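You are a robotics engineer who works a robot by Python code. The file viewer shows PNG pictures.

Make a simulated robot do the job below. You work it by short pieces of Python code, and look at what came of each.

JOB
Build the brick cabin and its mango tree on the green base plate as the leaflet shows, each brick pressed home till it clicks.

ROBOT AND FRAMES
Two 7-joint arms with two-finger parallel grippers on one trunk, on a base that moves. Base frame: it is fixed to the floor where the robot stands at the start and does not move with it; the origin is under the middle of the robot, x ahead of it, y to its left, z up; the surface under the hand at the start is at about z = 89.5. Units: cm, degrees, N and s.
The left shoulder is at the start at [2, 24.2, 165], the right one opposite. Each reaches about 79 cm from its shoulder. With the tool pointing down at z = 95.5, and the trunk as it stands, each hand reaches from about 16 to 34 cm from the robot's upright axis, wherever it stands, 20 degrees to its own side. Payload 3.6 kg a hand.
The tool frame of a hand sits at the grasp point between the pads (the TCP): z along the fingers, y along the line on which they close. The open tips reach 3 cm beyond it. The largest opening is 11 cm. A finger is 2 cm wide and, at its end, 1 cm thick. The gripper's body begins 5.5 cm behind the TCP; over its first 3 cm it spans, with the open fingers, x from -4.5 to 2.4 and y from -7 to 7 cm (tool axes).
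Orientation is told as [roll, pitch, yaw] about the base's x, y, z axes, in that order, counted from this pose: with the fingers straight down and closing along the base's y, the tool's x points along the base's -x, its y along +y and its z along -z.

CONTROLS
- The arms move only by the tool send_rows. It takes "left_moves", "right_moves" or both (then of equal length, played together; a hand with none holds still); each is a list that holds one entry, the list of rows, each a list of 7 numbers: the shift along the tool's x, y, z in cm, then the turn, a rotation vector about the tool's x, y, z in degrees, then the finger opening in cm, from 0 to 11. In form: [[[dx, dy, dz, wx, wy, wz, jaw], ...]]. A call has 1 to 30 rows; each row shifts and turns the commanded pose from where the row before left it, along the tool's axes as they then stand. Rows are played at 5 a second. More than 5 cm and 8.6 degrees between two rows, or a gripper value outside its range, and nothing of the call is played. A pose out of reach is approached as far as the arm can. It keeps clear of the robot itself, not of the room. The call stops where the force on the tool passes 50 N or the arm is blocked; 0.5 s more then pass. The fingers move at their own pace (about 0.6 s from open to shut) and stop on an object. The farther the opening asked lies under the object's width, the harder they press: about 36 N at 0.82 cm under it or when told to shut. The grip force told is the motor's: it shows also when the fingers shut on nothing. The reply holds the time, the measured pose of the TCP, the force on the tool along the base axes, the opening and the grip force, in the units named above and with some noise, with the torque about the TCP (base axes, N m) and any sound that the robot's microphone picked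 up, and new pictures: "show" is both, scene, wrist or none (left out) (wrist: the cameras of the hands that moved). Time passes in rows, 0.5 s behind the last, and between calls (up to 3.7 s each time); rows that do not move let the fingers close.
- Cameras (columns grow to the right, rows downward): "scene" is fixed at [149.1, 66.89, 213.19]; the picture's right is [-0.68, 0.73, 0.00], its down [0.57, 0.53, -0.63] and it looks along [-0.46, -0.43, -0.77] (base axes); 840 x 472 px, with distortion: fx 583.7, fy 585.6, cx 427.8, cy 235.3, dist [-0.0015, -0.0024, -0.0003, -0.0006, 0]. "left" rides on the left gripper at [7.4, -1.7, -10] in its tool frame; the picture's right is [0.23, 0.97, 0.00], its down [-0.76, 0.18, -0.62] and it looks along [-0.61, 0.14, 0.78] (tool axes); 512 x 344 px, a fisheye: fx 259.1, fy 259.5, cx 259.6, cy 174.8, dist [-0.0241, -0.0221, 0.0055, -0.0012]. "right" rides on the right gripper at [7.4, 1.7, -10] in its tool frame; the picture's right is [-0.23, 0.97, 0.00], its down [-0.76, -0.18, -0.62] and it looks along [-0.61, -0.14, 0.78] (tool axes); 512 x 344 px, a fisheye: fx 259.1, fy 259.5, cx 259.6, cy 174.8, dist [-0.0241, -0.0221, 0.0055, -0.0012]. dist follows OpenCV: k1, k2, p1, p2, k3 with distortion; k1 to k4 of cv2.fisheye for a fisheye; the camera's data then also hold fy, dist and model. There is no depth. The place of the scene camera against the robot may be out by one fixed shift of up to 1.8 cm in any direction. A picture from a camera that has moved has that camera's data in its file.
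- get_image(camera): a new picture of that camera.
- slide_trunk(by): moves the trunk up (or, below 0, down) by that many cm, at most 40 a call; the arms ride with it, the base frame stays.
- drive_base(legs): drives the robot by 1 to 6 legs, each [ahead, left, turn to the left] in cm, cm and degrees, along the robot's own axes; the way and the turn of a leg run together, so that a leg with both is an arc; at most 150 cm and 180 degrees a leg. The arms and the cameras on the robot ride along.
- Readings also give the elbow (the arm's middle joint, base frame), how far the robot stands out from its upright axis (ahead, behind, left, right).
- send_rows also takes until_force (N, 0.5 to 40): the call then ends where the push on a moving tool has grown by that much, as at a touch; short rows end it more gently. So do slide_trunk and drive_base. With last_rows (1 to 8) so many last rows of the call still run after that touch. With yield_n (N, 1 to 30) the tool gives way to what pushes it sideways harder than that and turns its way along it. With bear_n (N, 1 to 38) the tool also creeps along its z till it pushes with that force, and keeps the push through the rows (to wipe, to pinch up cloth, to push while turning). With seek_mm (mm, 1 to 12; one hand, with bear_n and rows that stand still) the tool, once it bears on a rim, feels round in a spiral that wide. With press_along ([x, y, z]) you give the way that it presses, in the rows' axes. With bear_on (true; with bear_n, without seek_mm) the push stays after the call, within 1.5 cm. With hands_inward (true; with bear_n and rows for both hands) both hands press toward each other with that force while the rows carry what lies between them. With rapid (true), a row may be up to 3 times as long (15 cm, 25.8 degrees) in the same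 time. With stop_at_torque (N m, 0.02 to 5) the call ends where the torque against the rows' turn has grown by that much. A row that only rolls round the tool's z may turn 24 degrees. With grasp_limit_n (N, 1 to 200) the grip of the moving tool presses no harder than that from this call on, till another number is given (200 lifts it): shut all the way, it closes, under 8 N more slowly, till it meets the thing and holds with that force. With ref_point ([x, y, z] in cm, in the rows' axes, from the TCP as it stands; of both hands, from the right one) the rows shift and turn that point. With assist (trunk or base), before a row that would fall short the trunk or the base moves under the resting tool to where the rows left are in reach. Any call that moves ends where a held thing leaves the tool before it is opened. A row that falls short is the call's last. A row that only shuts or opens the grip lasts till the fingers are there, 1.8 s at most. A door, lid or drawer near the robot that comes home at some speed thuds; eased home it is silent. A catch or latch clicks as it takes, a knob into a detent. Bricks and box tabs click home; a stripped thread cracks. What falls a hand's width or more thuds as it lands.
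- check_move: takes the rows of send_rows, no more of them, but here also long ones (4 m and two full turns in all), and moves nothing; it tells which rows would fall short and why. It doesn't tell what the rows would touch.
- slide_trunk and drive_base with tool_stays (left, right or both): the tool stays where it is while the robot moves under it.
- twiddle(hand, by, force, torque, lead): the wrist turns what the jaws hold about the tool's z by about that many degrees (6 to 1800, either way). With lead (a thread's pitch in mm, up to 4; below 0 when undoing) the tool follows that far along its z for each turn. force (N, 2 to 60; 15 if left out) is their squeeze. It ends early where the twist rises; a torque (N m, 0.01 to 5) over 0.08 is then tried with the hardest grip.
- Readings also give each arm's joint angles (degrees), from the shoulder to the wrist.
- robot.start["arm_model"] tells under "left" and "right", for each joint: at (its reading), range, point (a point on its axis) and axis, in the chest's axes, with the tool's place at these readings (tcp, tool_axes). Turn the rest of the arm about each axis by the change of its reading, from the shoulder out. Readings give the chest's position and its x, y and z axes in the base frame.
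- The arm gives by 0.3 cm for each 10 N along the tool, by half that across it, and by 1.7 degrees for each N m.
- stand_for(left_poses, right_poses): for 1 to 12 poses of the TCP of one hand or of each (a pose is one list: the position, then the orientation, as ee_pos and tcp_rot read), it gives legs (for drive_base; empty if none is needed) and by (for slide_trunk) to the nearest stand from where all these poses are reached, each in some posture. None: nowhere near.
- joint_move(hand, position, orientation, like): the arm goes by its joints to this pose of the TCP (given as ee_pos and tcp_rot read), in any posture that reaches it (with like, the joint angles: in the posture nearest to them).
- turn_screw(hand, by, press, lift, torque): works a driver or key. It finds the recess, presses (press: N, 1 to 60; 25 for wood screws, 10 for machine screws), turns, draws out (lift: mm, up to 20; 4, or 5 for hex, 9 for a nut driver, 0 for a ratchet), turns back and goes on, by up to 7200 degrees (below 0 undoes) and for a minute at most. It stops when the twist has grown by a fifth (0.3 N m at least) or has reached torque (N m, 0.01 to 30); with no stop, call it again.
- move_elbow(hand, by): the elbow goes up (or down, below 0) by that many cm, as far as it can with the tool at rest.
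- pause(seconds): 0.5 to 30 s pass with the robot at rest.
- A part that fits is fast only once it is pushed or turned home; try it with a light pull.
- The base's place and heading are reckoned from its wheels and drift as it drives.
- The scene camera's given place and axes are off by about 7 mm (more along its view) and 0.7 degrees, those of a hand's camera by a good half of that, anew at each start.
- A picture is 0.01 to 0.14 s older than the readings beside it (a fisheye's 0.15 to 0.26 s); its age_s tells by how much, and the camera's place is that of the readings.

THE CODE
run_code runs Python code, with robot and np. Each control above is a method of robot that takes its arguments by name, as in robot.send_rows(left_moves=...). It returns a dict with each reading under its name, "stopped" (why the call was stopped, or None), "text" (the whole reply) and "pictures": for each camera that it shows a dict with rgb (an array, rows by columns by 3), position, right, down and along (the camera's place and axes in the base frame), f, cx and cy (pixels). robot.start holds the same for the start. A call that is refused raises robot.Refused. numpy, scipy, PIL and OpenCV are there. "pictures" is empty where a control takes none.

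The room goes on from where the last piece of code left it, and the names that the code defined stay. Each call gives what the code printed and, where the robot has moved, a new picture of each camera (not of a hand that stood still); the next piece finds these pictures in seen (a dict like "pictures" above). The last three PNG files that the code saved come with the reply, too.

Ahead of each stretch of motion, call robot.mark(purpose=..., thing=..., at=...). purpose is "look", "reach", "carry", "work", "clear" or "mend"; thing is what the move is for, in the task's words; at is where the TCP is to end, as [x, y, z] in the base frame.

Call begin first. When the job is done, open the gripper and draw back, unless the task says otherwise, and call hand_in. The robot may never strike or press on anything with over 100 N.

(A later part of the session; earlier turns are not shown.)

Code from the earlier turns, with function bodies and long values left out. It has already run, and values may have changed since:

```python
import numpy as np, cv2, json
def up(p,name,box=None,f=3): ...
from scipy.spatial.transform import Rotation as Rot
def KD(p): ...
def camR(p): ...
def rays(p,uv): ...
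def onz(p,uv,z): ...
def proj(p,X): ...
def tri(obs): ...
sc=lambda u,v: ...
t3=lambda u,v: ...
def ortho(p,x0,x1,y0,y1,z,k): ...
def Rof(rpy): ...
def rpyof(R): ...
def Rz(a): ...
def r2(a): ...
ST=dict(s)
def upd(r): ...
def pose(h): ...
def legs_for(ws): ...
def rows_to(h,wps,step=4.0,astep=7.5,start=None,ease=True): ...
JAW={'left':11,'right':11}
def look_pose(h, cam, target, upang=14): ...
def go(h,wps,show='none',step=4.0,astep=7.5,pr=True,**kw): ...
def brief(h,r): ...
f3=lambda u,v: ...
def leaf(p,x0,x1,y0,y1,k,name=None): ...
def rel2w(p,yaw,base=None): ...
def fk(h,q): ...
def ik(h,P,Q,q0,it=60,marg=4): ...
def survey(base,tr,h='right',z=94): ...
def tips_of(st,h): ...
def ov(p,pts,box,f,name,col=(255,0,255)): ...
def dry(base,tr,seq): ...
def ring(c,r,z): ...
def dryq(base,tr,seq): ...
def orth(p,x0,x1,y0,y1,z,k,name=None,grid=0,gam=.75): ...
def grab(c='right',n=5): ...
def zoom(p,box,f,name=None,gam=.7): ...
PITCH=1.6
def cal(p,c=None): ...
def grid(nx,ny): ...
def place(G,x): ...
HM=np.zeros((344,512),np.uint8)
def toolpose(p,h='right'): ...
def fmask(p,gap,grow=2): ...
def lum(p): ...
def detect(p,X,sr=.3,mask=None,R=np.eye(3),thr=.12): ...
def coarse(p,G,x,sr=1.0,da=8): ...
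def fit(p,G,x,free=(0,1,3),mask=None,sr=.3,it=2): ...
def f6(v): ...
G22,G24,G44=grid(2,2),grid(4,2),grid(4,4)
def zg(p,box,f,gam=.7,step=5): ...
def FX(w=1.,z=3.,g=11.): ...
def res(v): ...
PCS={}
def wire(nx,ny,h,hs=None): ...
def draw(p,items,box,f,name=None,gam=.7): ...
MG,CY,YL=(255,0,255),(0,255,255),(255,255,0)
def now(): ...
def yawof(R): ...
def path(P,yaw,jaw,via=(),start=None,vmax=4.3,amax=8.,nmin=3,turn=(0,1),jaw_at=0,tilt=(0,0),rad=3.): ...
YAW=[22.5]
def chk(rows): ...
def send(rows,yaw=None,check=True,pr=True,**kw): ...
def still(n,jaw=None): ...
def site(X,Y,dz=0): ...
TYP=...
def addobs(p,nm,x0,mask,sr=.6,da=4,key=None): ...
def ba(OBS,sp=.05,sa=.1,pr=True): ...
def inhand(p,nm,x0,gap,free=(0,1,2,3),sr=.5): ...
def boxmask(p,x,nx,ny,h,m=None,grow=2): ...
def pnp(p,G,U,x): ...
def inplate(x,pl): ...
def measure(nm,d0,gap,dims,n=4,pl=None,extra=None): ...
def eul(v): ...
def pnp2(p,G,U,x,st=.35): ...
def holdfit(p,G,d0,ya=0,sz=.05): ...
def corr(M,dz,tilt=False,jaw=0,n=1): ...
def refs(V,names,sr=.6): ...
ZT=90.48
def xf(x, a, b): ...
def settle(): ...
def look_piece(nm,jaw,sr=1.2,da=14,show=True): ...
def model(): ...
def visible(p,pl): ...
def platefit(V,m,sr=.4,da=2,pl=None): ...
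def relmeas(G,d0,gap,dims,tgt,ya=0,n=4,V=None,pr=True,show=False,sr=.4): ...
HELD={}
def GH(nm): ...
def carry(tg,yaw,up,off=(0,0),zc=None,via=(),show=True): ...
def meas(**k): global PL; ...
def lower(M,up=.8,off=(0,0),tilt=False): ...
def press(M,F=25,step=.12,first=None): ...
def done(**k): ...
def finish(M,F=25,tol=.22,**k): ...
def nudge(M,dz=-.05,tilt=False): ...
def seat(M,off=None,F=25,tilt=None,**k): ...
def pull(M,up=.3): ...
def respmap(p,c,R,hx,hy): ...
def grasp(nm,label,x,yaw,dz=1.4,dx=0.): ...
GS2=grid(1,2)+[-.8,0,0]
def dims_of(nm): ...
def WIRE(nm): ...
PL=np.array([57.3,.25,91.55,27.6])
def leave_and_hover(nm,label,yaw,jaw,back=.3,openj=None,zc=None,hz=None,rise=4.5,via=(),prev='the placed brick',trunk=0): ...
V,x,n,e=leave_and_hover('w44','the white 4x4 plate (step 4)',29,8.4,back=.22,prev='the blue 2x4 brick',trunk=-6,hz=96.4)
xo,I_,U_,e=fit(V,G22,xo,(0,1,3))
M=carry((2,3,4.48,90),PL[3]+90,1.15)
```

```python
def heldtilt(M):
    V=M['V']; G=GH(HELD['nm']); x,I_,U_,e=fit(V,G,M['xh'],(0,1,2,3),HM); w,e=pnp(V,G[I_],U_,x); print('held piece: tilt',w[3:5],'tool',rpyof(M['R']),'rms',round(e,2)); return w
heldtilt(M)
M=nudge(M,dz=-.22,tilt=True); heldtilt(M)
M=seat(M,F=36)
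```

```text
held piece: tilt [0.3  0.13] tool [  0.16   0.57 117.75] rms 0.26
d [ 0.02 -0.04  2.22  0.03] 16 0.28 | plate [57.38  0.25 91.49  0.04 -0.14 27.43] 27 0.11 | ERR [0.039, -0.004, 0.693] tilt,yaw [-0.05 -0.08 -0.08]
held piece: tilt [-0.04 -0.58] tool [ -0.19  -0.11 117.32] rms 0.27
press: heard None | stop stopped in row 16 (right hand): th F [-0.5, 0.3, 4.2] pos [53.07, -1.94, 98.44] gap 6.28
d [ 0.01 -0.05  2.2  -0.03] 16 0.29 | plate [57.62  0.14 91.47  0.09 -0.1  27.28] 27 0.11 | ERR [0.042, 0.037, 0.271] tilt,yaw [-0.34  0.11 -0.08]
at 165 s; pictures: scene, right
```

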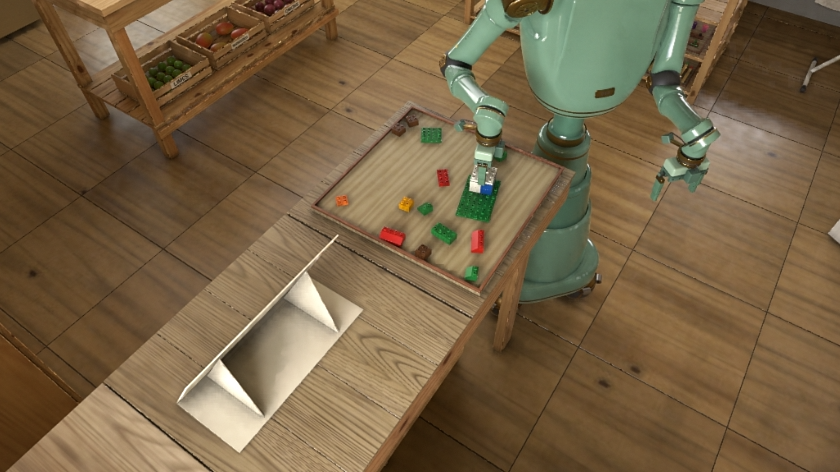

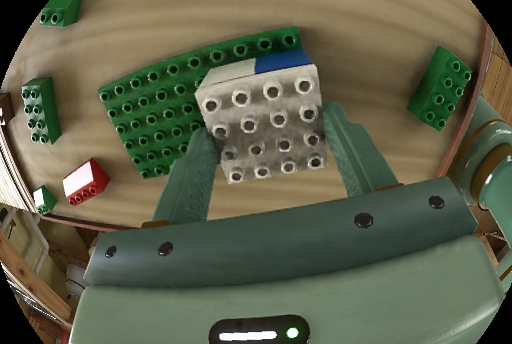

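```python
robot.mark(purpose='work',thing='press the white 4x4 plate (step 4) home',at=(M['P']-[0,0,.27]).tolist())
r=send([[0,0,.25,0,0,0,0]]*3+[[0,0,.15,0,0,0,0]]*4+still(3),check=False)
M=meas(); heldtilt(M)
```

```text
t 167.3 pos [52.87, -1.84, 98.36] rot [-0.6, -0.1, 117.3] F [2.5, -3.0, 36.0] M [-0.1, -0.05, -0.07] gap 6.28 grip 35.5 elb [38.49, -26.64, 112.36] stop None {'left_mean force': [-0.1, -0.07, -0.17], 'right_mean force': [1.41, -3.43, 36.88], "right joints allow a turn about the tool's z of": [90.0, -180.0]}
d [ 0.03 -0.04  2.1  -0.03] 16 0.36 | plate [57.63  0.12 91.4   0.13 -0.13 27.25] 27 0.1 | ERR [0.036, 0.035, 0.285] tilt,yaw [-0.52 -0.05 -0.05]
held piece: tilt [-0.   -0.23] tool [ -0.66  -0.18 117.24] rms 0.33
at 167 s; pictures: scene
```

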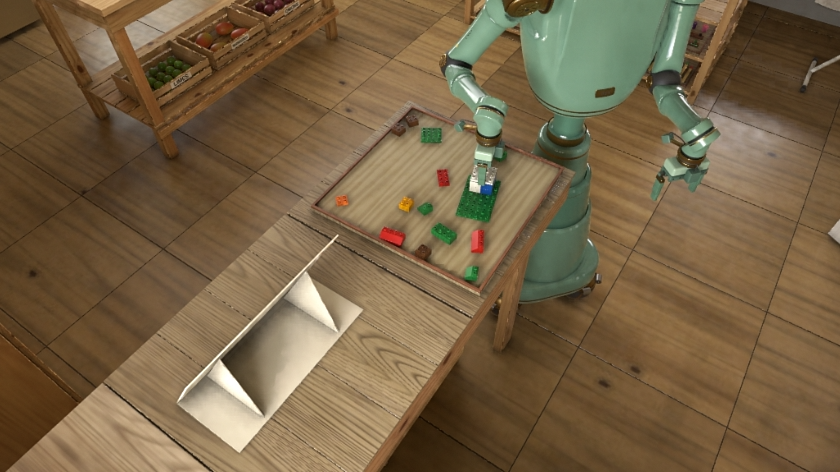

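```python
r=send([[0,0,.17,0,0,0,0]]*2+still(3),check=False)
HELD['d']=M['d']; M=meas(); heldtilt(M)
```

```text
t 168.4 pos [53.04, -1.96, 98.16] rot [-0.4, -0.1, 117.3] F [1.8, -3.9, 43.8] M [-0.21, 0.2, -0.03] gap 6.28 grip 35.6 elb [38.19, -26.57, 112.44] stop None {'left_mean force': [-0.04, -0.04, -0.14], 'right_mean force': [1.66, -3.47, 44.19], "right joints allow a turn about the tool's z of": [90.0, -180.0]}
d [ 0.04 -0.04  1.94 -0.07] 16 0.25 | plate [57.61  0.17 91.56  0.04 -0.22 27.38] 27 0.12 | ERR [0.031, 0.042, 0.272] tilt,yaw [-0.26 -0.03 -0.03]
held piece: tilt [-0.19 -0.57] tool [ -0.48  -0.07 117.42] rms 0.23
at 168 s; pictures: scene
```

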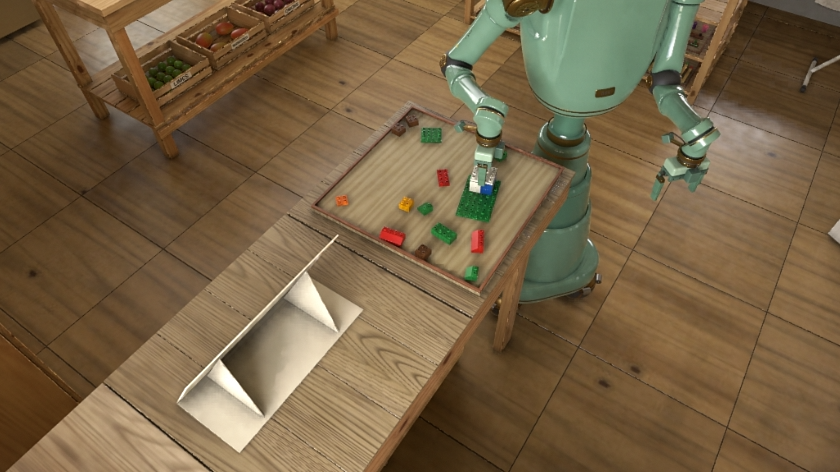

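```python
TIP=3.27
robot.mark(purpose='clear',thing='the white 4x4 plate',at=M['P'].tolist())
r=send([[0,0,-.75,0,0,0,0]]*2+still(1,7.4),check=False)
t=site(2,1.5,4.48)+[0,0,TIP+.27+.45]; P,R=now()
robot.mark(purpose='work',thing='press the white 4x4 plate home along its front row',at=(t-[0,0,.72]).tolist())
r=send(path(t,PL[3]+90,3.9,via=[[P[0],P[1],t[2]+.25]],rad=.4,vmax=1.5,jaw_at=2.2,nmin=5)); settle()
def state(nm,tg,ya=0,jaw=None,show=True):
    V=grab(n=4); jaw=JAW['right'] if jaw is None else jaw; G=TYP[nm][0]; m=fmask(V,jaw,1)
    x0=np.r_[site(tg[0],tg[1],tg[2]+.13),PL[3]+ya]; m2=boxmask(V,x0,*dims_of(nm),fmask(V,jaw,4))
    xq,w,Gs,e2=platefit(V,m2); Rp=eul(w[3:])
    x0=np.r_[Rp@[(tg[0]-5)*PITCH,(tg[1]-3)*PITCH,tg[2]+.13]+w[:3],xq[3]+ya]
    x,I_,U_,e=fit(V,G,x0,(0,1,2,3),m,.35,3); u,e=pnp(V,G[I_],U_,x)
    S=(G@eul(u[3:]).T+u[:3]-w[:3])@Rp; c=S.mean(0)-[(tg[0]-5)*PITCH,(tg[1]-3)*PITCH,tg[2]]
    print('plate',w,len(Gs),round(e2,2),'| piece off',np.round(c,3),'n',len(I_),round(e,2),'tilt',Rot.from_matrix(Rp.T@eul(u[3:])).as_euler('xyz',degrees=True),'stud heights',(S[:,2]-tg[2]).min().round(2),(S[:,2]-tg[2]).max().round(2))
    P,R=toolpose(V); q=Rp.T@(P+R@[0,0,TIP]-w[:3]); print('tips at',q[0]/PITCH+5,q[1]/PITCH+3,q[2]-tg[2])
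    if show: draw(V,[(G[I_]@eul(u[3:]).T+u[:3],CY),(Gs@Rp.T+w[:3],YL)],(110,0,430,215),3,'a.png')
    return V,xq,c
V,xq,c=state('w44',(2,3,4.48))
```

```text
t 169.3 pos [52.79, -1.95, 98.27] rot [-0.1, 0.0, 117.3] F [-0.4, -0.6, -0.1] M [0.03, 0.01, 0.01] gap 7.36 grip 0.1 elb [38.29, -26.45, 112.62] stop None {"right joints allow a turn about the tool's z of": [100.0, -180.0]}
t 170.6 pos [54.47, -4.26, 100.08] rot [0.2, -0.4, 117.4] F [-0.4, 1.0, 0.3] M [0.03, 0.01, 0.01] gap 3.85 grip 0.1 elb [38.61, -28.06, 113.58] stop None {"right joints allow a turn about the tool's z of": [190.0, -170.0]}
plate [57.5   0.22 91.52  0.05 -0.26 27.36] 25 0.13 | piece off [0.04 0.03 0.31] n 10 0.14 tilt [-0.28 -0.58 -0.23] stud heights 0.27 0.34
tips at 2.1232950839646128 1.3816081301606615 0.8064006440434719
at 171 s; pictures: scene, right, a.png
```

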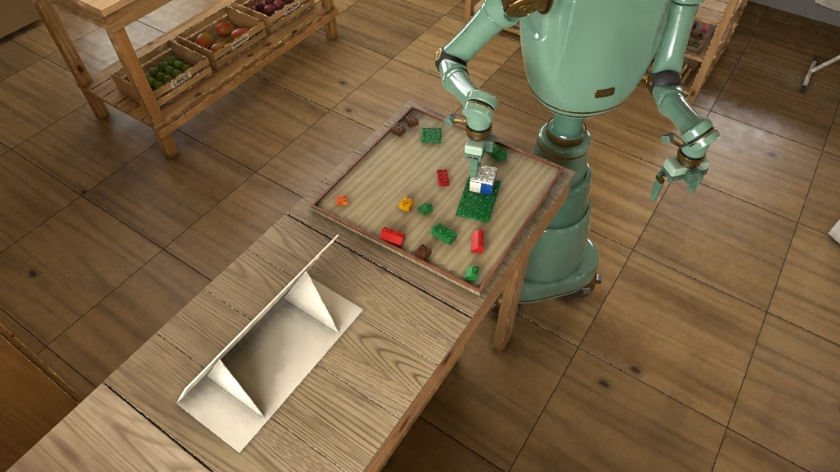

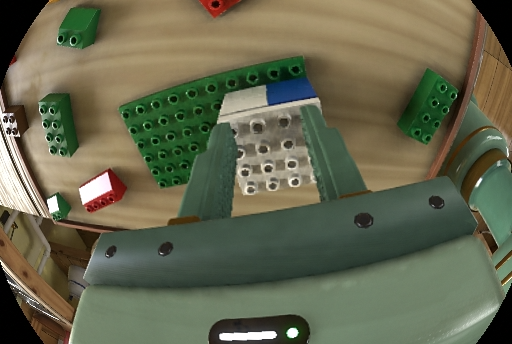

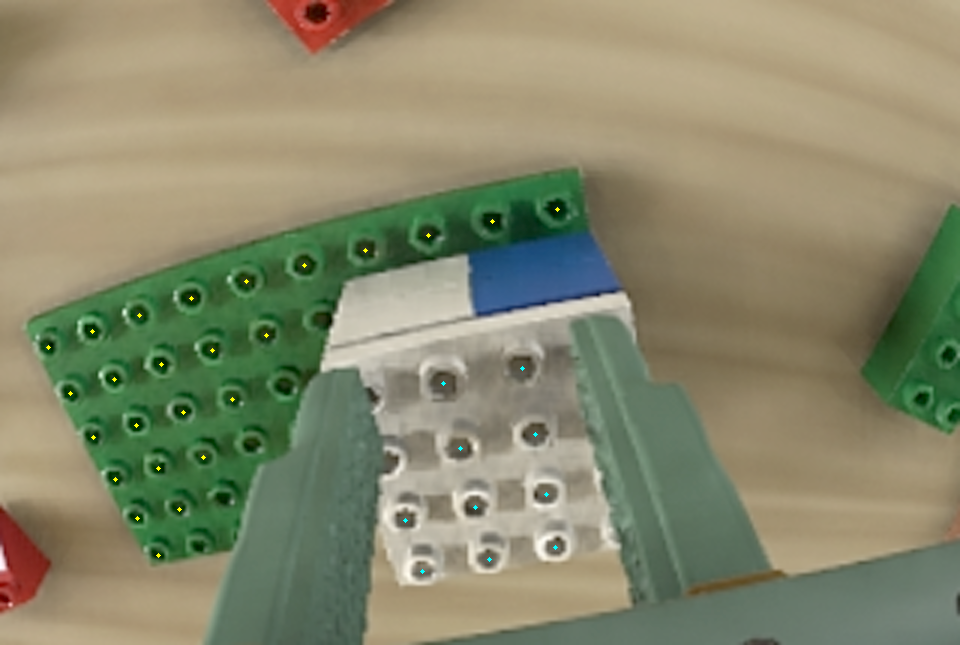

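```python
P,R=now(); dv=R.T@(Rz(PL[3])@[-.123*1.6,.118*1.6,-.3])
r=send([[*map(float,dv),0,0,0,3.9]]+[[0,0,.15,0,0,0,3.9]]*14,check=False,until_force=38)
V,xq,c=state('w44',(2,3,4.48))
```

```text
t 174.3 pos [54.22, -4.15, 99.3] rot [-0.1, -0.4, 117.3] F [2.0, -0.3, 6.2] M [-0.05, 0.08, 0.02] gap 3.85 grip 0.1 elb [38.44, -27.95, 113.68] stop stopped in row 13 (right hand): the force on the tool changed by as much as was asked; the commanded pose now lies on the row's line, as far along as the tool got {"right joints allow a turn about the tool's z of": [140.0, -170.0], 'stopped in row 13 (right hand)': "the force on the tool changed by as much as was asked; the commanded pose now lies on the row's line, as far along as the tool got"}
plate [57.43  0.17 91.46 -0.01 -0.42 27.21] 25 0.12 | piece off [ 0.03 -0.08  0.31] n 9 0.17 tilt [ 4.2  -0.38 -0.38] stud heights 0.12 0.5
tips at 2.0674102123218443 1.4435006366760088 0.1461111024673043
at 174 s; pictures: scene, right, a.png
```

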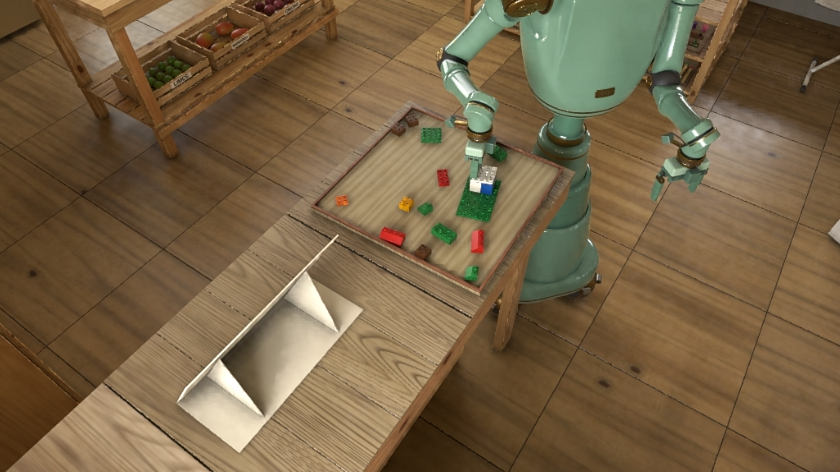

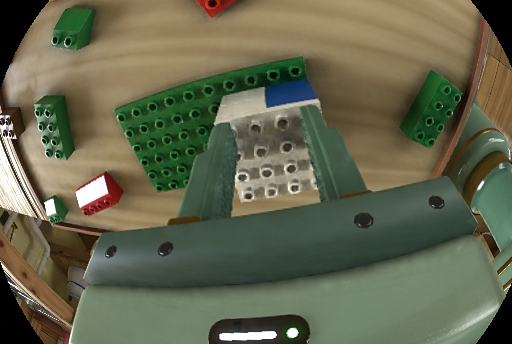

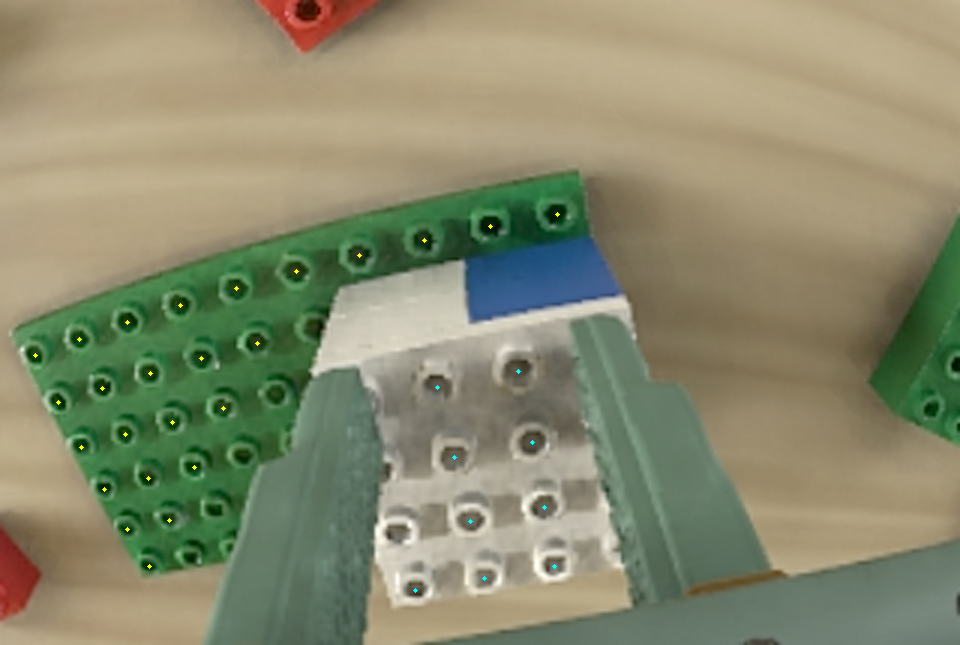

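```python
PL=np.r_[xq[:2],91.55,xq[3]]
def repress(X,Y,top,up,label,jaw,F=39):
    P,R=now(); t=site(X,Y,top)+[0,0,TIP]; z=t[2]+up
    robot.mark(purpose='work',thing=label,at=t.tolist())
    send(path([t[0],t[1],z-.15],yawof(R)+360*round((YAW[0]-yawof(R))/360),jaw,via=[[P[0],P[1],z+.15],[t[0],t[1],z+.15]],rad=.4,vmax=1.8,nmin=4),pr=False)
    return send([[0,0,.15,0,0,0,jaw]]*int((up+1.7)/.15),check=False,until_force=F)
r=repress(2,4.05,4.48,1.0,'press the white 4x4 plate home along its back rows',3.9)
V,xq,c=state('w44',(2,3,4.48))
```

```text
t 179.1 pos [52.1, -0.43, 99.26] rot [0.0, 0.2, 117.4] F [2.0, -0.1, 4.2] M [-0.07, -0.1, 0.03] gap 3.87 grip 0.5 elb [39.81, -25.67, 112.19] stop stopped in row 16 (right hand): the force on the tool changed by as much as was asked; the commanded pose now lies on the row's line, as far along as the tool got {"right joints allow a turn about the tool's z of": [110.0, -180.0], 'stopped in row 16 (right hand)': "the force on the tool changed by as much as was asked; the commanded pose now lies on the row's line, as far along as the tool got"}
plate [57.24 -0.02 91.63  0.1  -0.19 26.97] 34 0.12 | piece off [0.02 0.03 0.05] n 12 0.11 tilt [-1.06 -0.29  0.1 ] stud heights -0.01 0.1
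tips at 2.093359588775002 4.079432520842563 0.042612166447410615
at 179 s; pictures: scene, right, a.png
```

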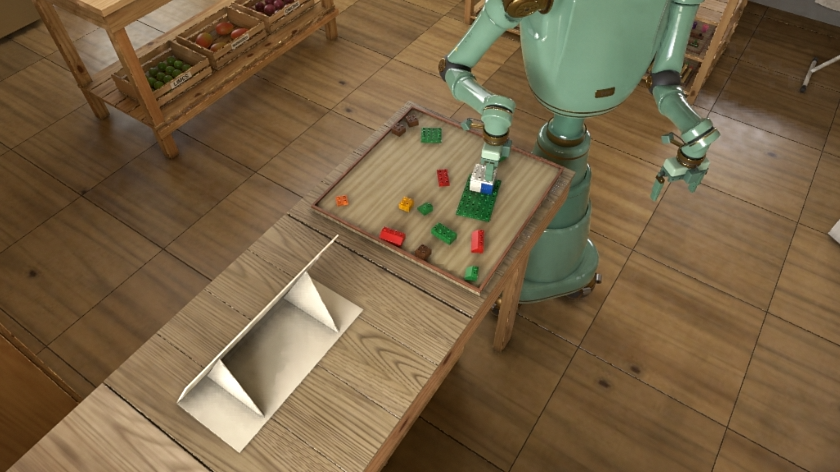

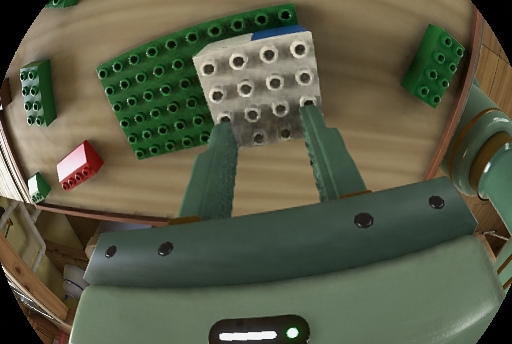

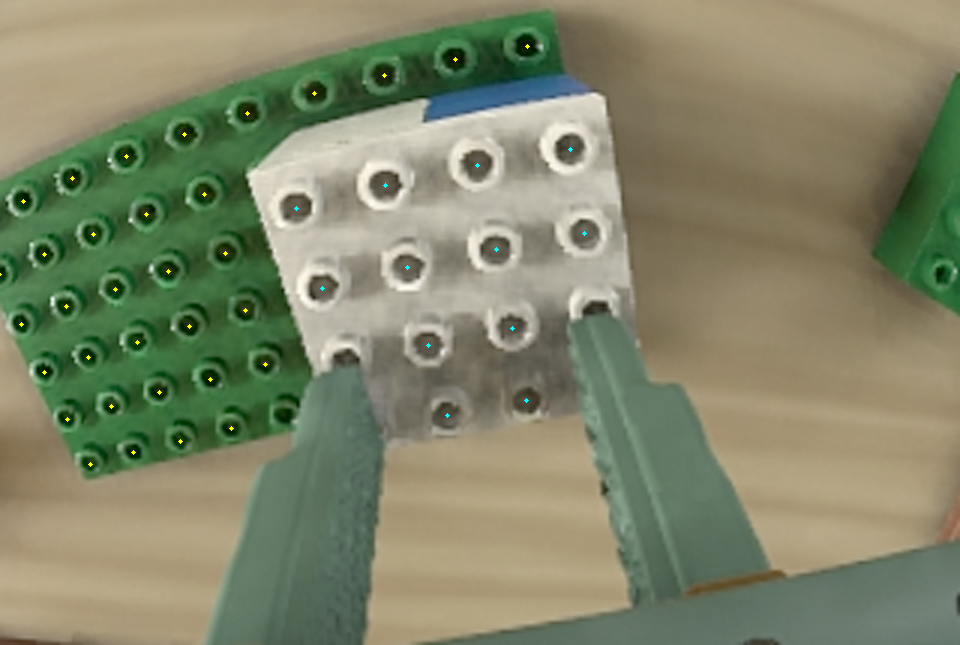

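```python
PL=np.r_[xq[:2],91.55,xq[3]]
r=repress(2,1.75,4.48,.65,'press the white 4x4 plate home along its front rows',3.9)
V,xq,c=state('w44',(2,3,4.48))
```

```text
t 183.2 pos [53.66, -3.88, 99.19] rot [0.0, -0.1, 117.3] F [1.2, -0.4, 3.2] M [0.05, 0.0, -0.01] gap 3.9 grip 0.3 elb [38.51, -28.03, 113.52] stop stopped in row 12 (right hand): the force on the tool changed by as much as was asked; the commanded pose now lies on the row's line, as far along as the tool got {"right joints allow a turn about the tool's z of": [140.0, -170.0], 'heard': 'pop', 'stopped in row 12 (right hand)': "the force on the tool changed by as much as was asked; the commanded pose now lies on the row's line, as far along as the tool got"}
plate [57.17  0.   91.45  0.03 -0.25 26.79] 27 0.11 | piece off [0.04 0.03 0.01] n 9 0.19 tilt [ 0.9   0.04 -0.01] stud heights -0.03 0.04
tips at 2.1098649840875523 1.7126779820679594 0.0245006281421265
at 183 s; pictures: scene, right, a.png
```

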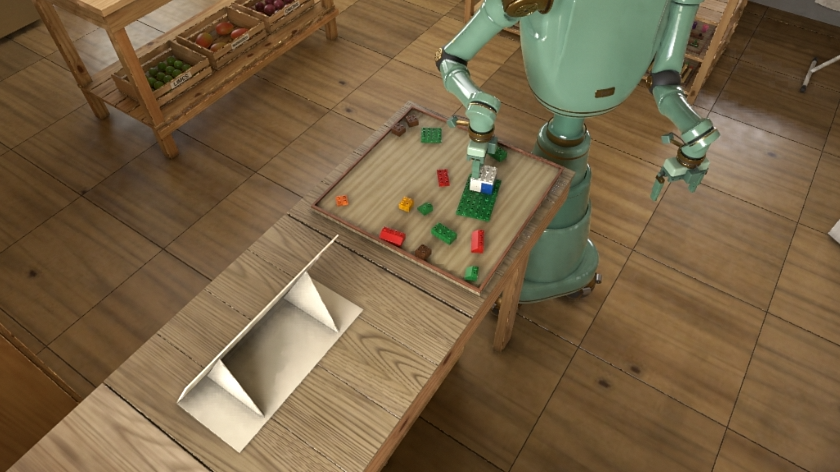

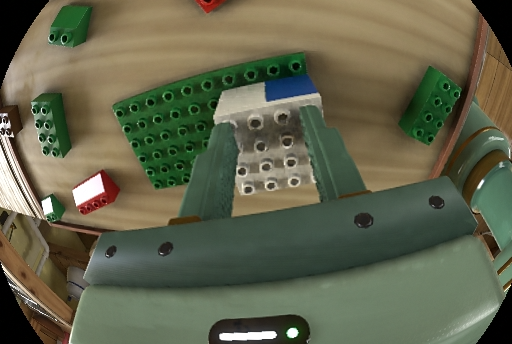

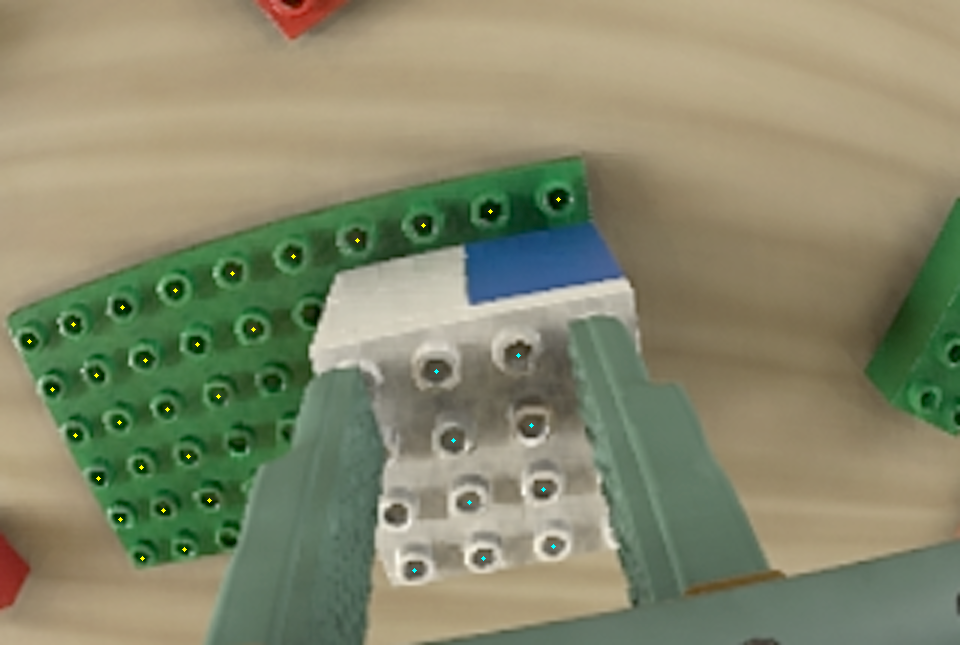

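```python
done(); PL=np.r_[xq[:2],91.55,xq[3]]
P,R=now(); x=PCS['rs2']; hz=x[2]+4.3
robot.mark(purpose='reach',thing='the red roof slope (step 5)',at=[x[0],x[1],hz-3.1])
send(path([x[0],x[1],hz],18,8.0,via=[[P[0],P[1],P[2]+2.5],[x[0],x[1],hz+2.5]],turn=(1.5,.93),jaw_at=2,rad=2),yaw=18); settle()
V,x,n,e=look_piece('rs2',8.0,sr=.75)
```

```text
{'X': 2, 'Y': 3, 'nx': 4, 'ny': 4, 'h': 0.64, 'top': 4.48}
t 186.8 pos [83.68, -7.64, 97.02] rot [0.0, 0.1, 18.2] F [-0.3, -0.1, -0.6] M [0.01, -0.02, -0.01] gap 7.95 grip 0.0 elb [56.08, -16.25, 117.82] stop None {"right joints allow a turn about the tool's z of": [190.0, -210.0]}
rs2 [84.61 -7.22 92.89 20.25] 4 0.11 moved [0.51 0.48 0.06 2.25] in tool [-0.96  0.11  4.29]
at 187 s; pictures: scene, right, a.png
```

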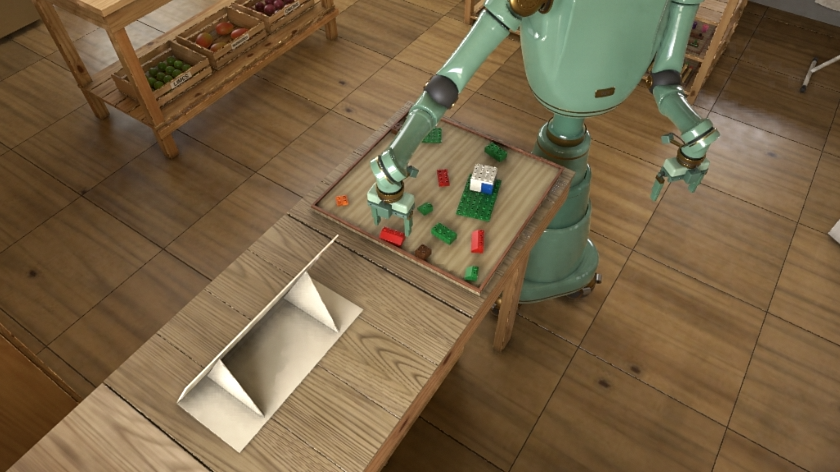

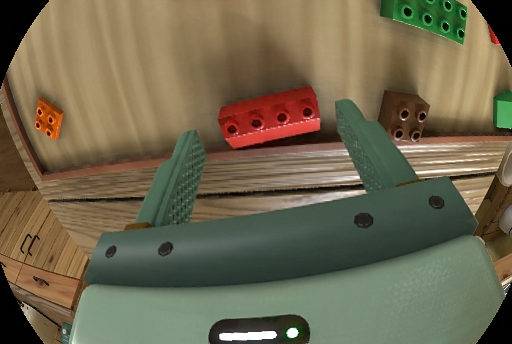

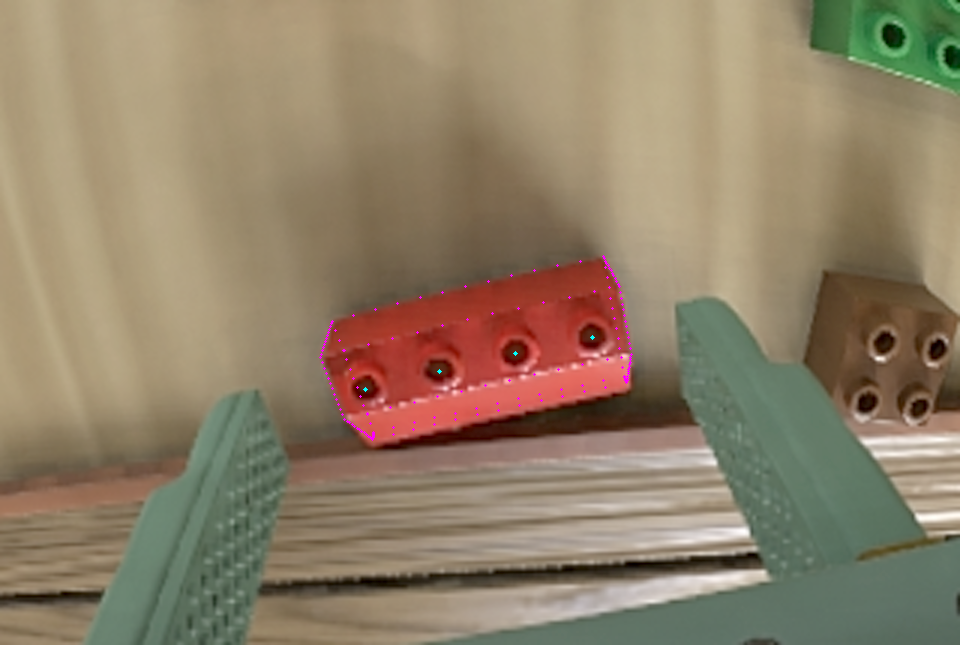

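```python
xb=coarse(V,G22,PCS['brC'],1.,12); xb,I_,U_,e=fit(V,G22,xb,(0,1,3)); PCS['brC']=xb; print('brC',xb,e)
def foot(x,yaw,jaw,z,dx=0):
    R=Rof([0,0,yaw]); E=[]
    for sg in(-1,1):
        c=[(a-dx,sg*b,0) for a,b in((1,jaw/2),(-1,jaw/2),(-1,jaw/2+1.1),(1,jaw/2+1.1))]
        E+=[[np.r_[x[:2],z]+R@c[i],np.r_[x[:2],z]+R@c[(i+1)%4]] for i in range(4)]
    return np.array(E)
draw(V,[(foot(x,x[3],7.8,ZT+.25),CY),(foot(x,x[3],7.8,ZT+1.2),YL)],(150,80,400,190),6,'a.png');
q=cal(V); print(onz(q,[(300,143.5),(215,150.5)],ZT+1.2),onz(q,[(300,141),(120,160)],ZT))
```

```text
brC [82.79  2.48 92.83  4.83] 0.06898624630132287
[[ 86.05  -4.97  91.68]
 [ 87.2  -10.95  91.68]] [[ 86.55  -4.71  90.48]
 [ 89.55 -19.81  90.48]]
at 187 s; pictures: a.png
```

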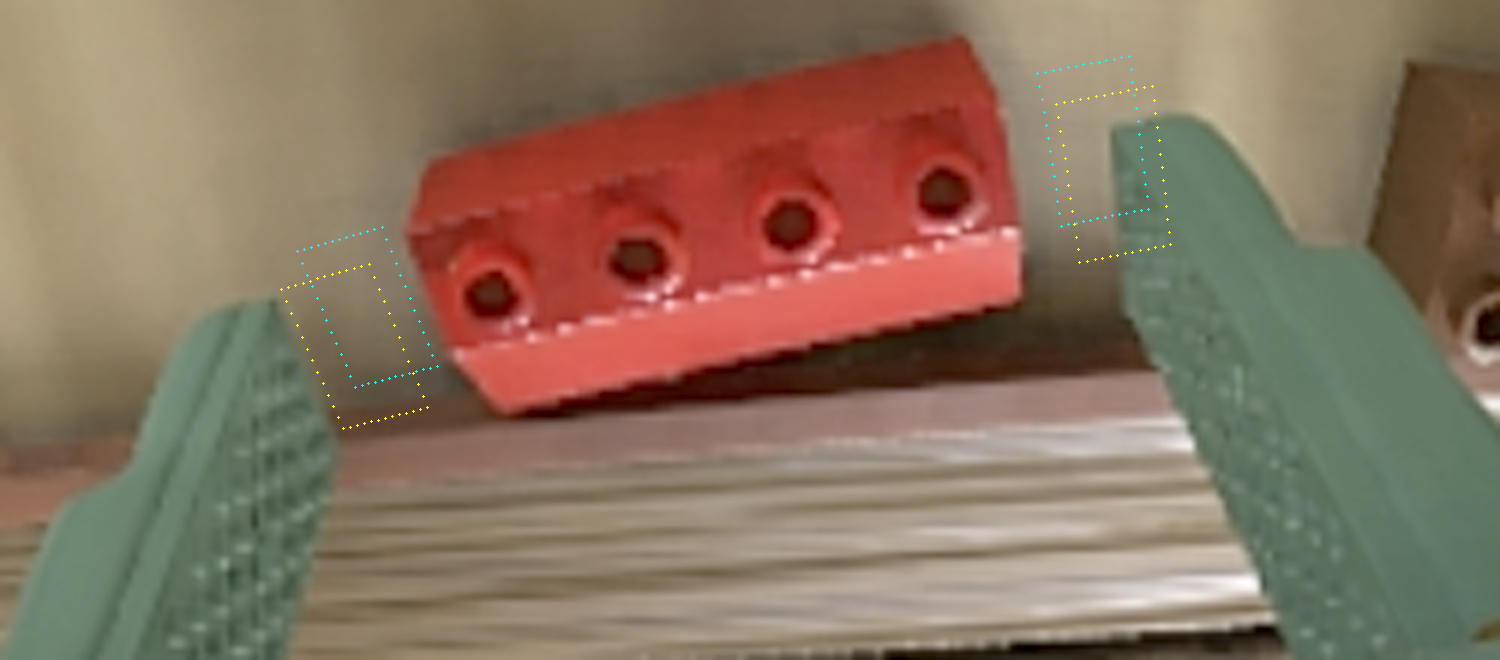

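```python
grasp('rs2','the red roof slope (step 5)',x,x[3],dz=1.2,dx=-.15)
if HELD['ok']: M=carry((3,3,6.4,0),PL[3],1.15)
```

```text
t 189.4 pos [84.51, -7.37, 94.06] rot [0.2, -0.5, 20.0] F [0.5, -0.5, 2.5] M [0.0, -0.04, -0.01] gap 6.29 grip 35.7 elb [56.81, -14.82, 118.69] stop None {"right joints allow a turn about the tool's z of": [180.0, -200.0]}
held [-0.03 -0.03  1.22  0.38] 4 0.09 ya 0
t 192.1 pos [54.51, -1.39, 100.26] rot [-0.1, 0.3, 26.8] F [0.6, -0.1, 0.8] M [-0.02, -0.03, 0.01] gap 6.29 grip 35.9 elb [41.6, -26.63, 113.5] stop None {"right joints allow a turn about the tool's z of": [90.0, -270.0]}
d [-0.05 -0.04  1.21  0.28] 4 0.11 | plate [57.   -0.1  91.51 -0.04  0.2  26.9 ] 20 0.15 | ERR [0.207, -0.118, 1.091] tilt,yaw [0.05 0.15 0.1 ]
at 193 s; pictures: scene, right, a.png
```

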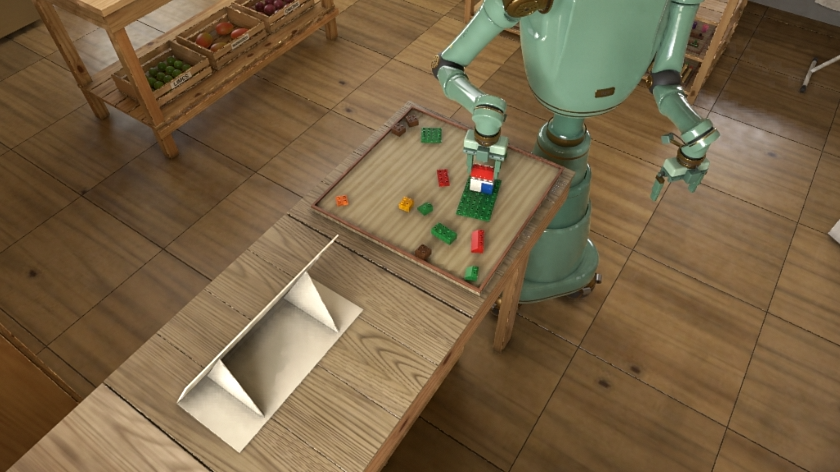

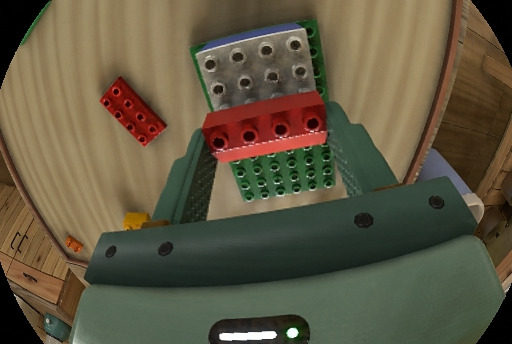

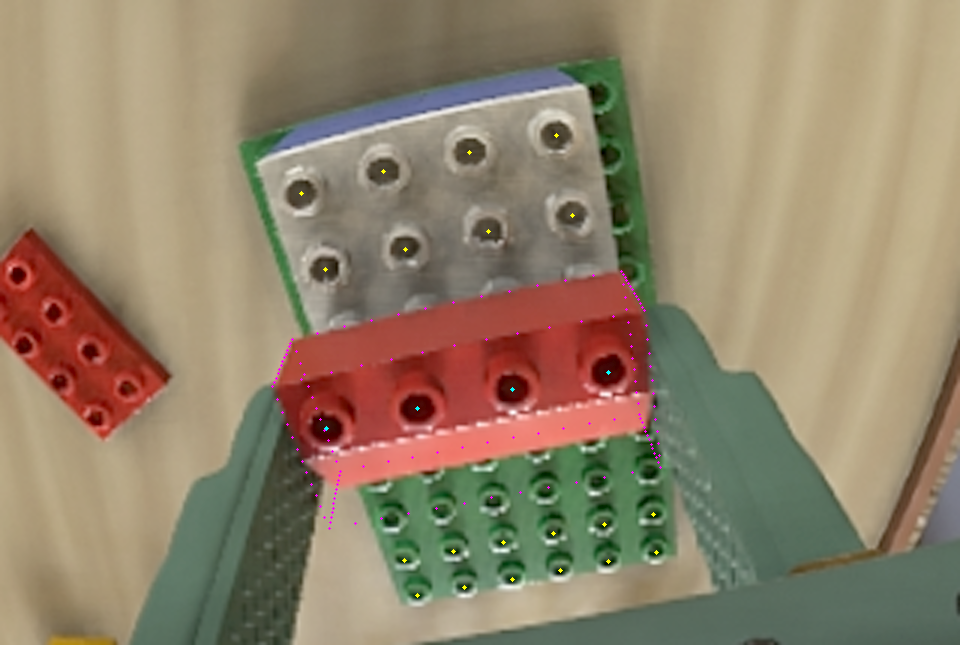

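```python
M=seat(M,F=34,bare=3)
```

```text
d [-0.05 -0.03  1.22  0.27] 4 0.1 | plate [57.   -0.03 91.45 -0.01  0.22 26.9 ] 20 0.13 | ERR [0.094, 0.053, 0.831] tilt,yaw [0.05 0.16 0.09]
press: heard click | stop stopped in row 13 (right hand): th F [0.9, 0.3, -0.2] pos [54.09, -1.34, 99.43] gap 6.29
d [-0.05 -0.04  1.22  0.22] 4 0.06 | plate [56.76  0.04 91.6   0.02  0.06 26.99] 19 0.18 | ERR [0.069, 0.005, 0.303] tilt,yaw [0.11 0.11 0.01]
at 197 s; pictures: scene, right
```

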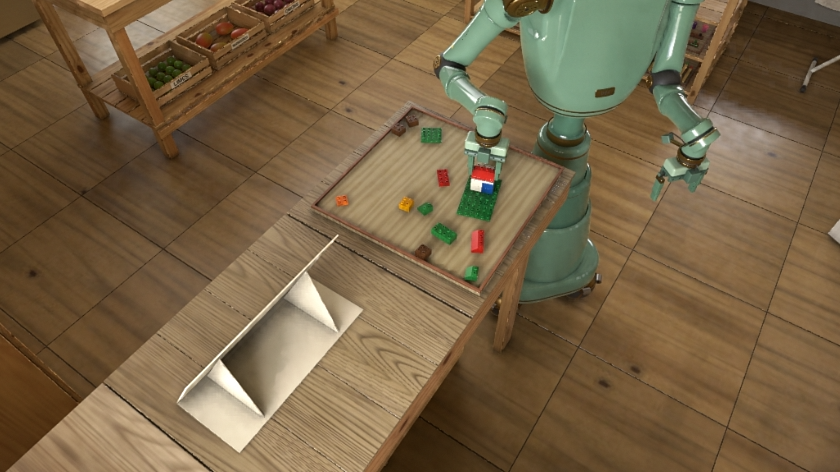

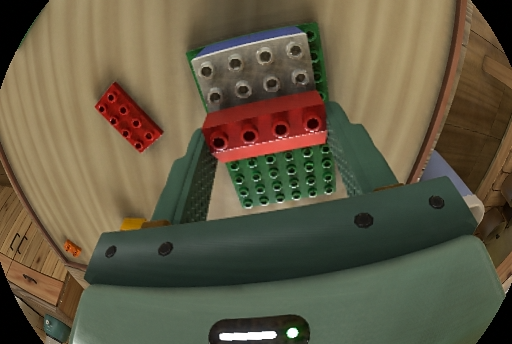

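```python
robot.mark(purpose='work',thing='press the red roof slope (step 5) home',at=(M['P']-[0,0,.3]).tolist())
r=send([[0,0,.3,0,0,0,0]]*3+[[0,0,.12,0,0,0,0]]*9,check=False,until_force=40)
M=meas(show=True)
```

```text
t 199.6 pos [54.07, -1.41, 99.1] rot [0.0, -0.3, 26.8] F [0.0, 0.7, 1.4] M [0.0, -0.15, -0.01] gap 6.29 grip 35.7 elb [40.63, -26.69, 113.05] stop stopped in row 12 (right hand): the force on the tool changed by as much as was asked; the commanded pose now lies on the row's line, as far along as the tool got {"right joints allow a turn about the tool's z of": [100.0, -270.0], 'heard': 'click', 'stopped in row 12 (right hand)': "the force on the tool changed by as much as was asked; the commanded pose now lies on the row's line, as far along as the tool got"}
d [-0.06 -0.04  1.17  0.09] 4 0.11 | plate [56.84 -0.1  91.57  0.02  0.14 26.79] 19 0.13 | ERR [0.06, 0.007, 0.005] tilt,yaw [-0.01 -0.28 -0.03]
at 200 s; pictures: scene, right, a.png
```

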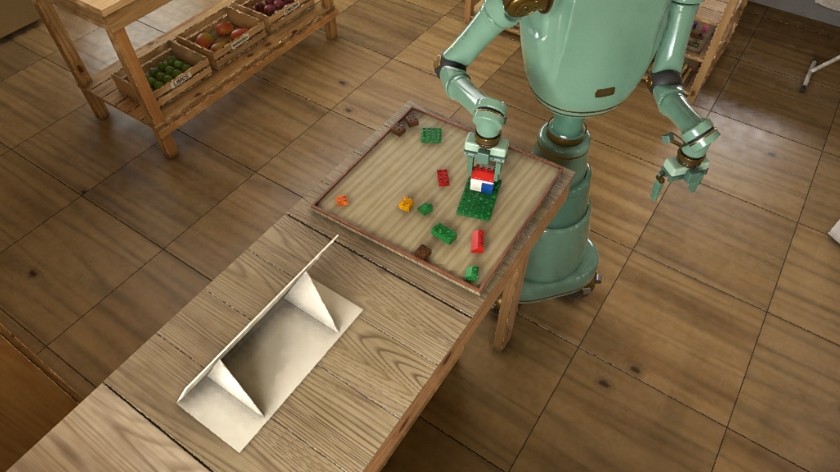

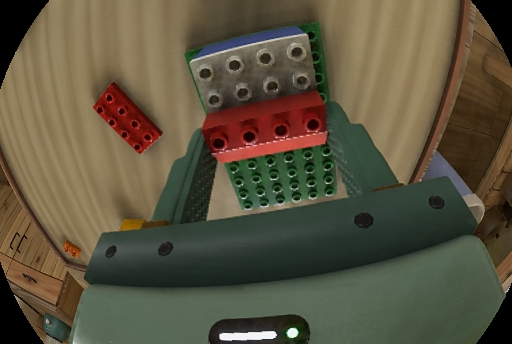

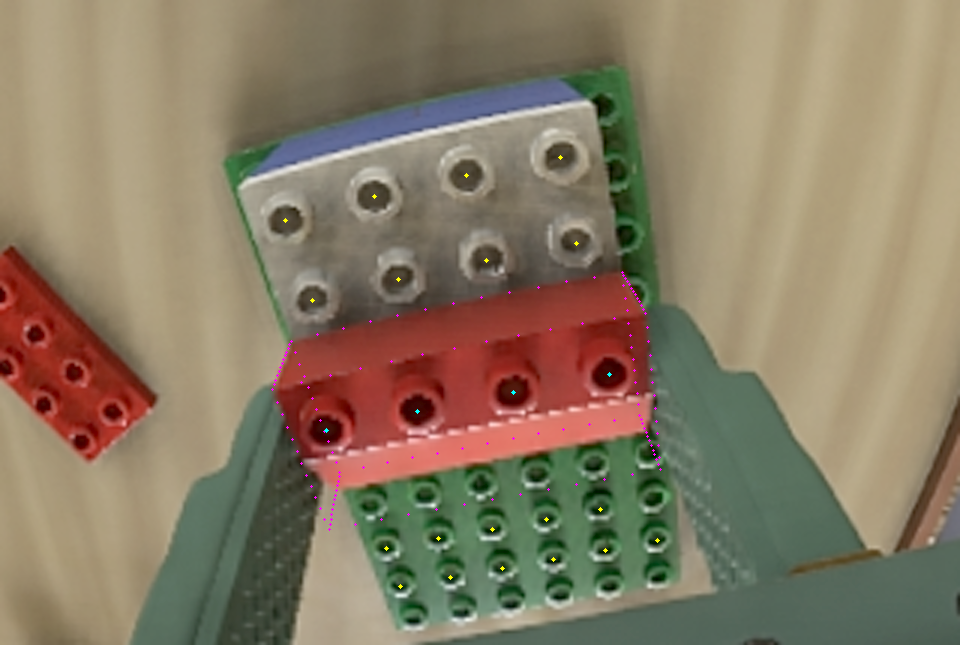

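```python
HELD['d']=M['d']
M=pull(M,up=.4)
if M['holds']:
    done(bare=3)
    V,x,n,e=leave_and_hover('rs1','the second red roof slope (step 5)',128.4,8.2,back=.33,prev='the red roof slope',rise=4.2)
```

```text
pull: F [-0.31, -0.03, -0.73] None None [54.0, -1.38, 99.38]
d [-0.06 -0.04  1.16  0.08] 4 0.09 | plate [56.75 -0.11 91.88  0.12  0.39 26.98] 19 0.13 | ERR [0.055, 0.008, 0.014] tilt,yaw [ 0.   -0.26 -0.04]
holds True rose 0.33
{'X': 3, 'Y': 3, 'nx': 2, 'ny': 4, 'h': 1.92, 'top': 6.4, 'bare': 3}
t 205.1 pos [70.11, 10.24, 97.34] rot [0.2, -0.1, 128.3] F [0.5, 0.7, 0.4] M [0.01, -0.03, 0.01] gap 8.17 grip 0.1 elb [52.11, -12.22, 113.93] stop None {"right joints allow a turn about the tool's z of": [300.0, -140.0]}
rs1 [ 70.22  10.36  92.88 -51.38] 4 0.12 moved [0.17 0.15 0.05 0.18] in tool [-0.32  0.08  4.48]
at 206 s; pictures: scene, right, a.png
```

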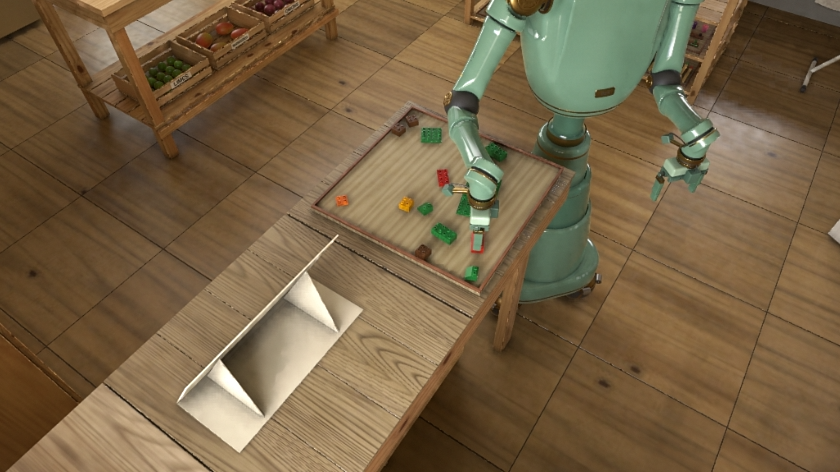

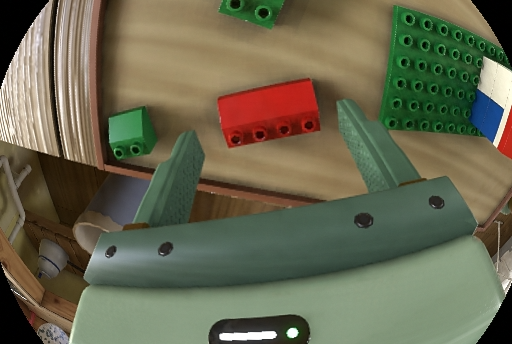

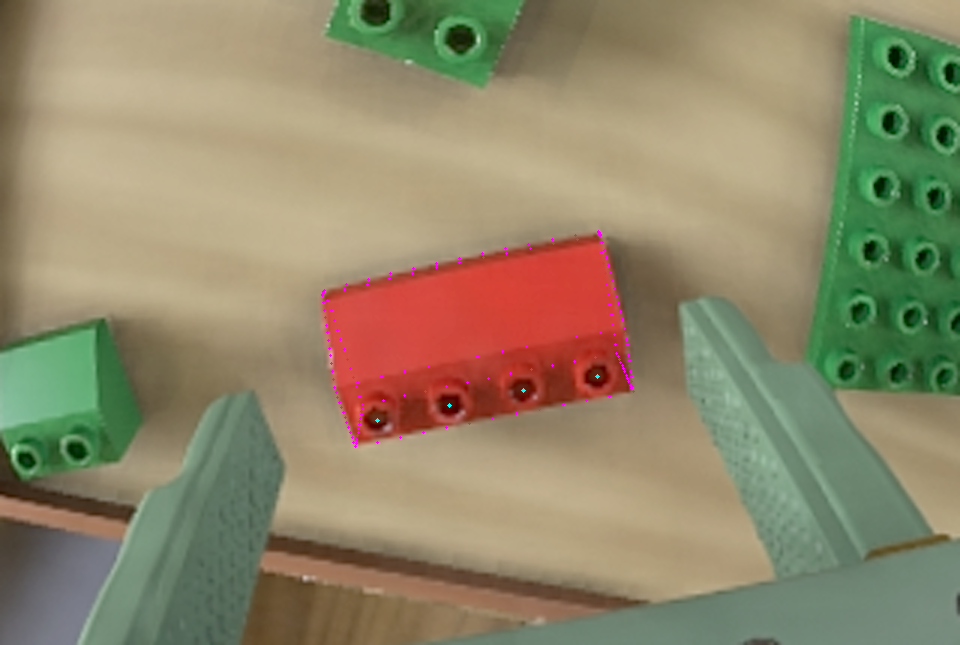

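```python
xg=coarse(V,GS2,PCS['gs2'],.7,14); xg,I_,U_,e=fit(V,GS2,xg,(0,1,3)); print('gs2',xg,len(I_),e); PCS['gs2']=xg
xq,w,Gs,e=platefit(V,fmask(V,8.2,4),.6); print(xq,len(Gs),e)
if len(Gs)>=6 and e<.25: PL=np.r_[xq[:2],91.55,xq[3]]
grasp('rs1','the second red roof slope (step 5)',x,x[3]+180,dz=1.2)
if HELD['ok']: M=carry((1,3,6.4,0),PL[3],2.9,off=(-.25,0))
```

```text
gs2 [ 79.11  15.98  92.83 -57.02] 2 0.06504027599772175
[57.09 -0.07 91.64 26.76] 37 0.1212800833906842
t 208.0 pos [69.95, 10.34, 93.88] rot [-0.1, -0.1, 128.5] F [-0.2, -0.3, 0.8] M [-0.02, -0.01, -0.03] gap 6.28 grip 35.9 elb [51.49, -12.17, 113.64] stop None {"right joints allow a turn about the tool's z of": [300.0, -140.0]}
held [-0.15 -0.05  1.19  0.19] 4 0.16 ya -180
t 211.8 pos [50.75, -2.99, 102.1] rot [-0.3, -0.4, 26.7] F [-0.3, 0.3, 0.8] M [-0.01, -0.01, 0.01] gap 6.28 grip 35.9 elb [42.78, -30.73, 117.02] stop None {"right joints allow a turn about the tool's z of": [70.0, -280.0]}
d [-0.08 -0.04  1.06  0.23] 4 0.18 | plate [56.74 -0.18 91.55  0.08 -0.   26.82] 6 0.14 | ERR [-0.234, 0.018, 3.03] tilt,yaw [-0.21 -0.25  0.19]
at 212 s; pictures: scene, right, a.png
```

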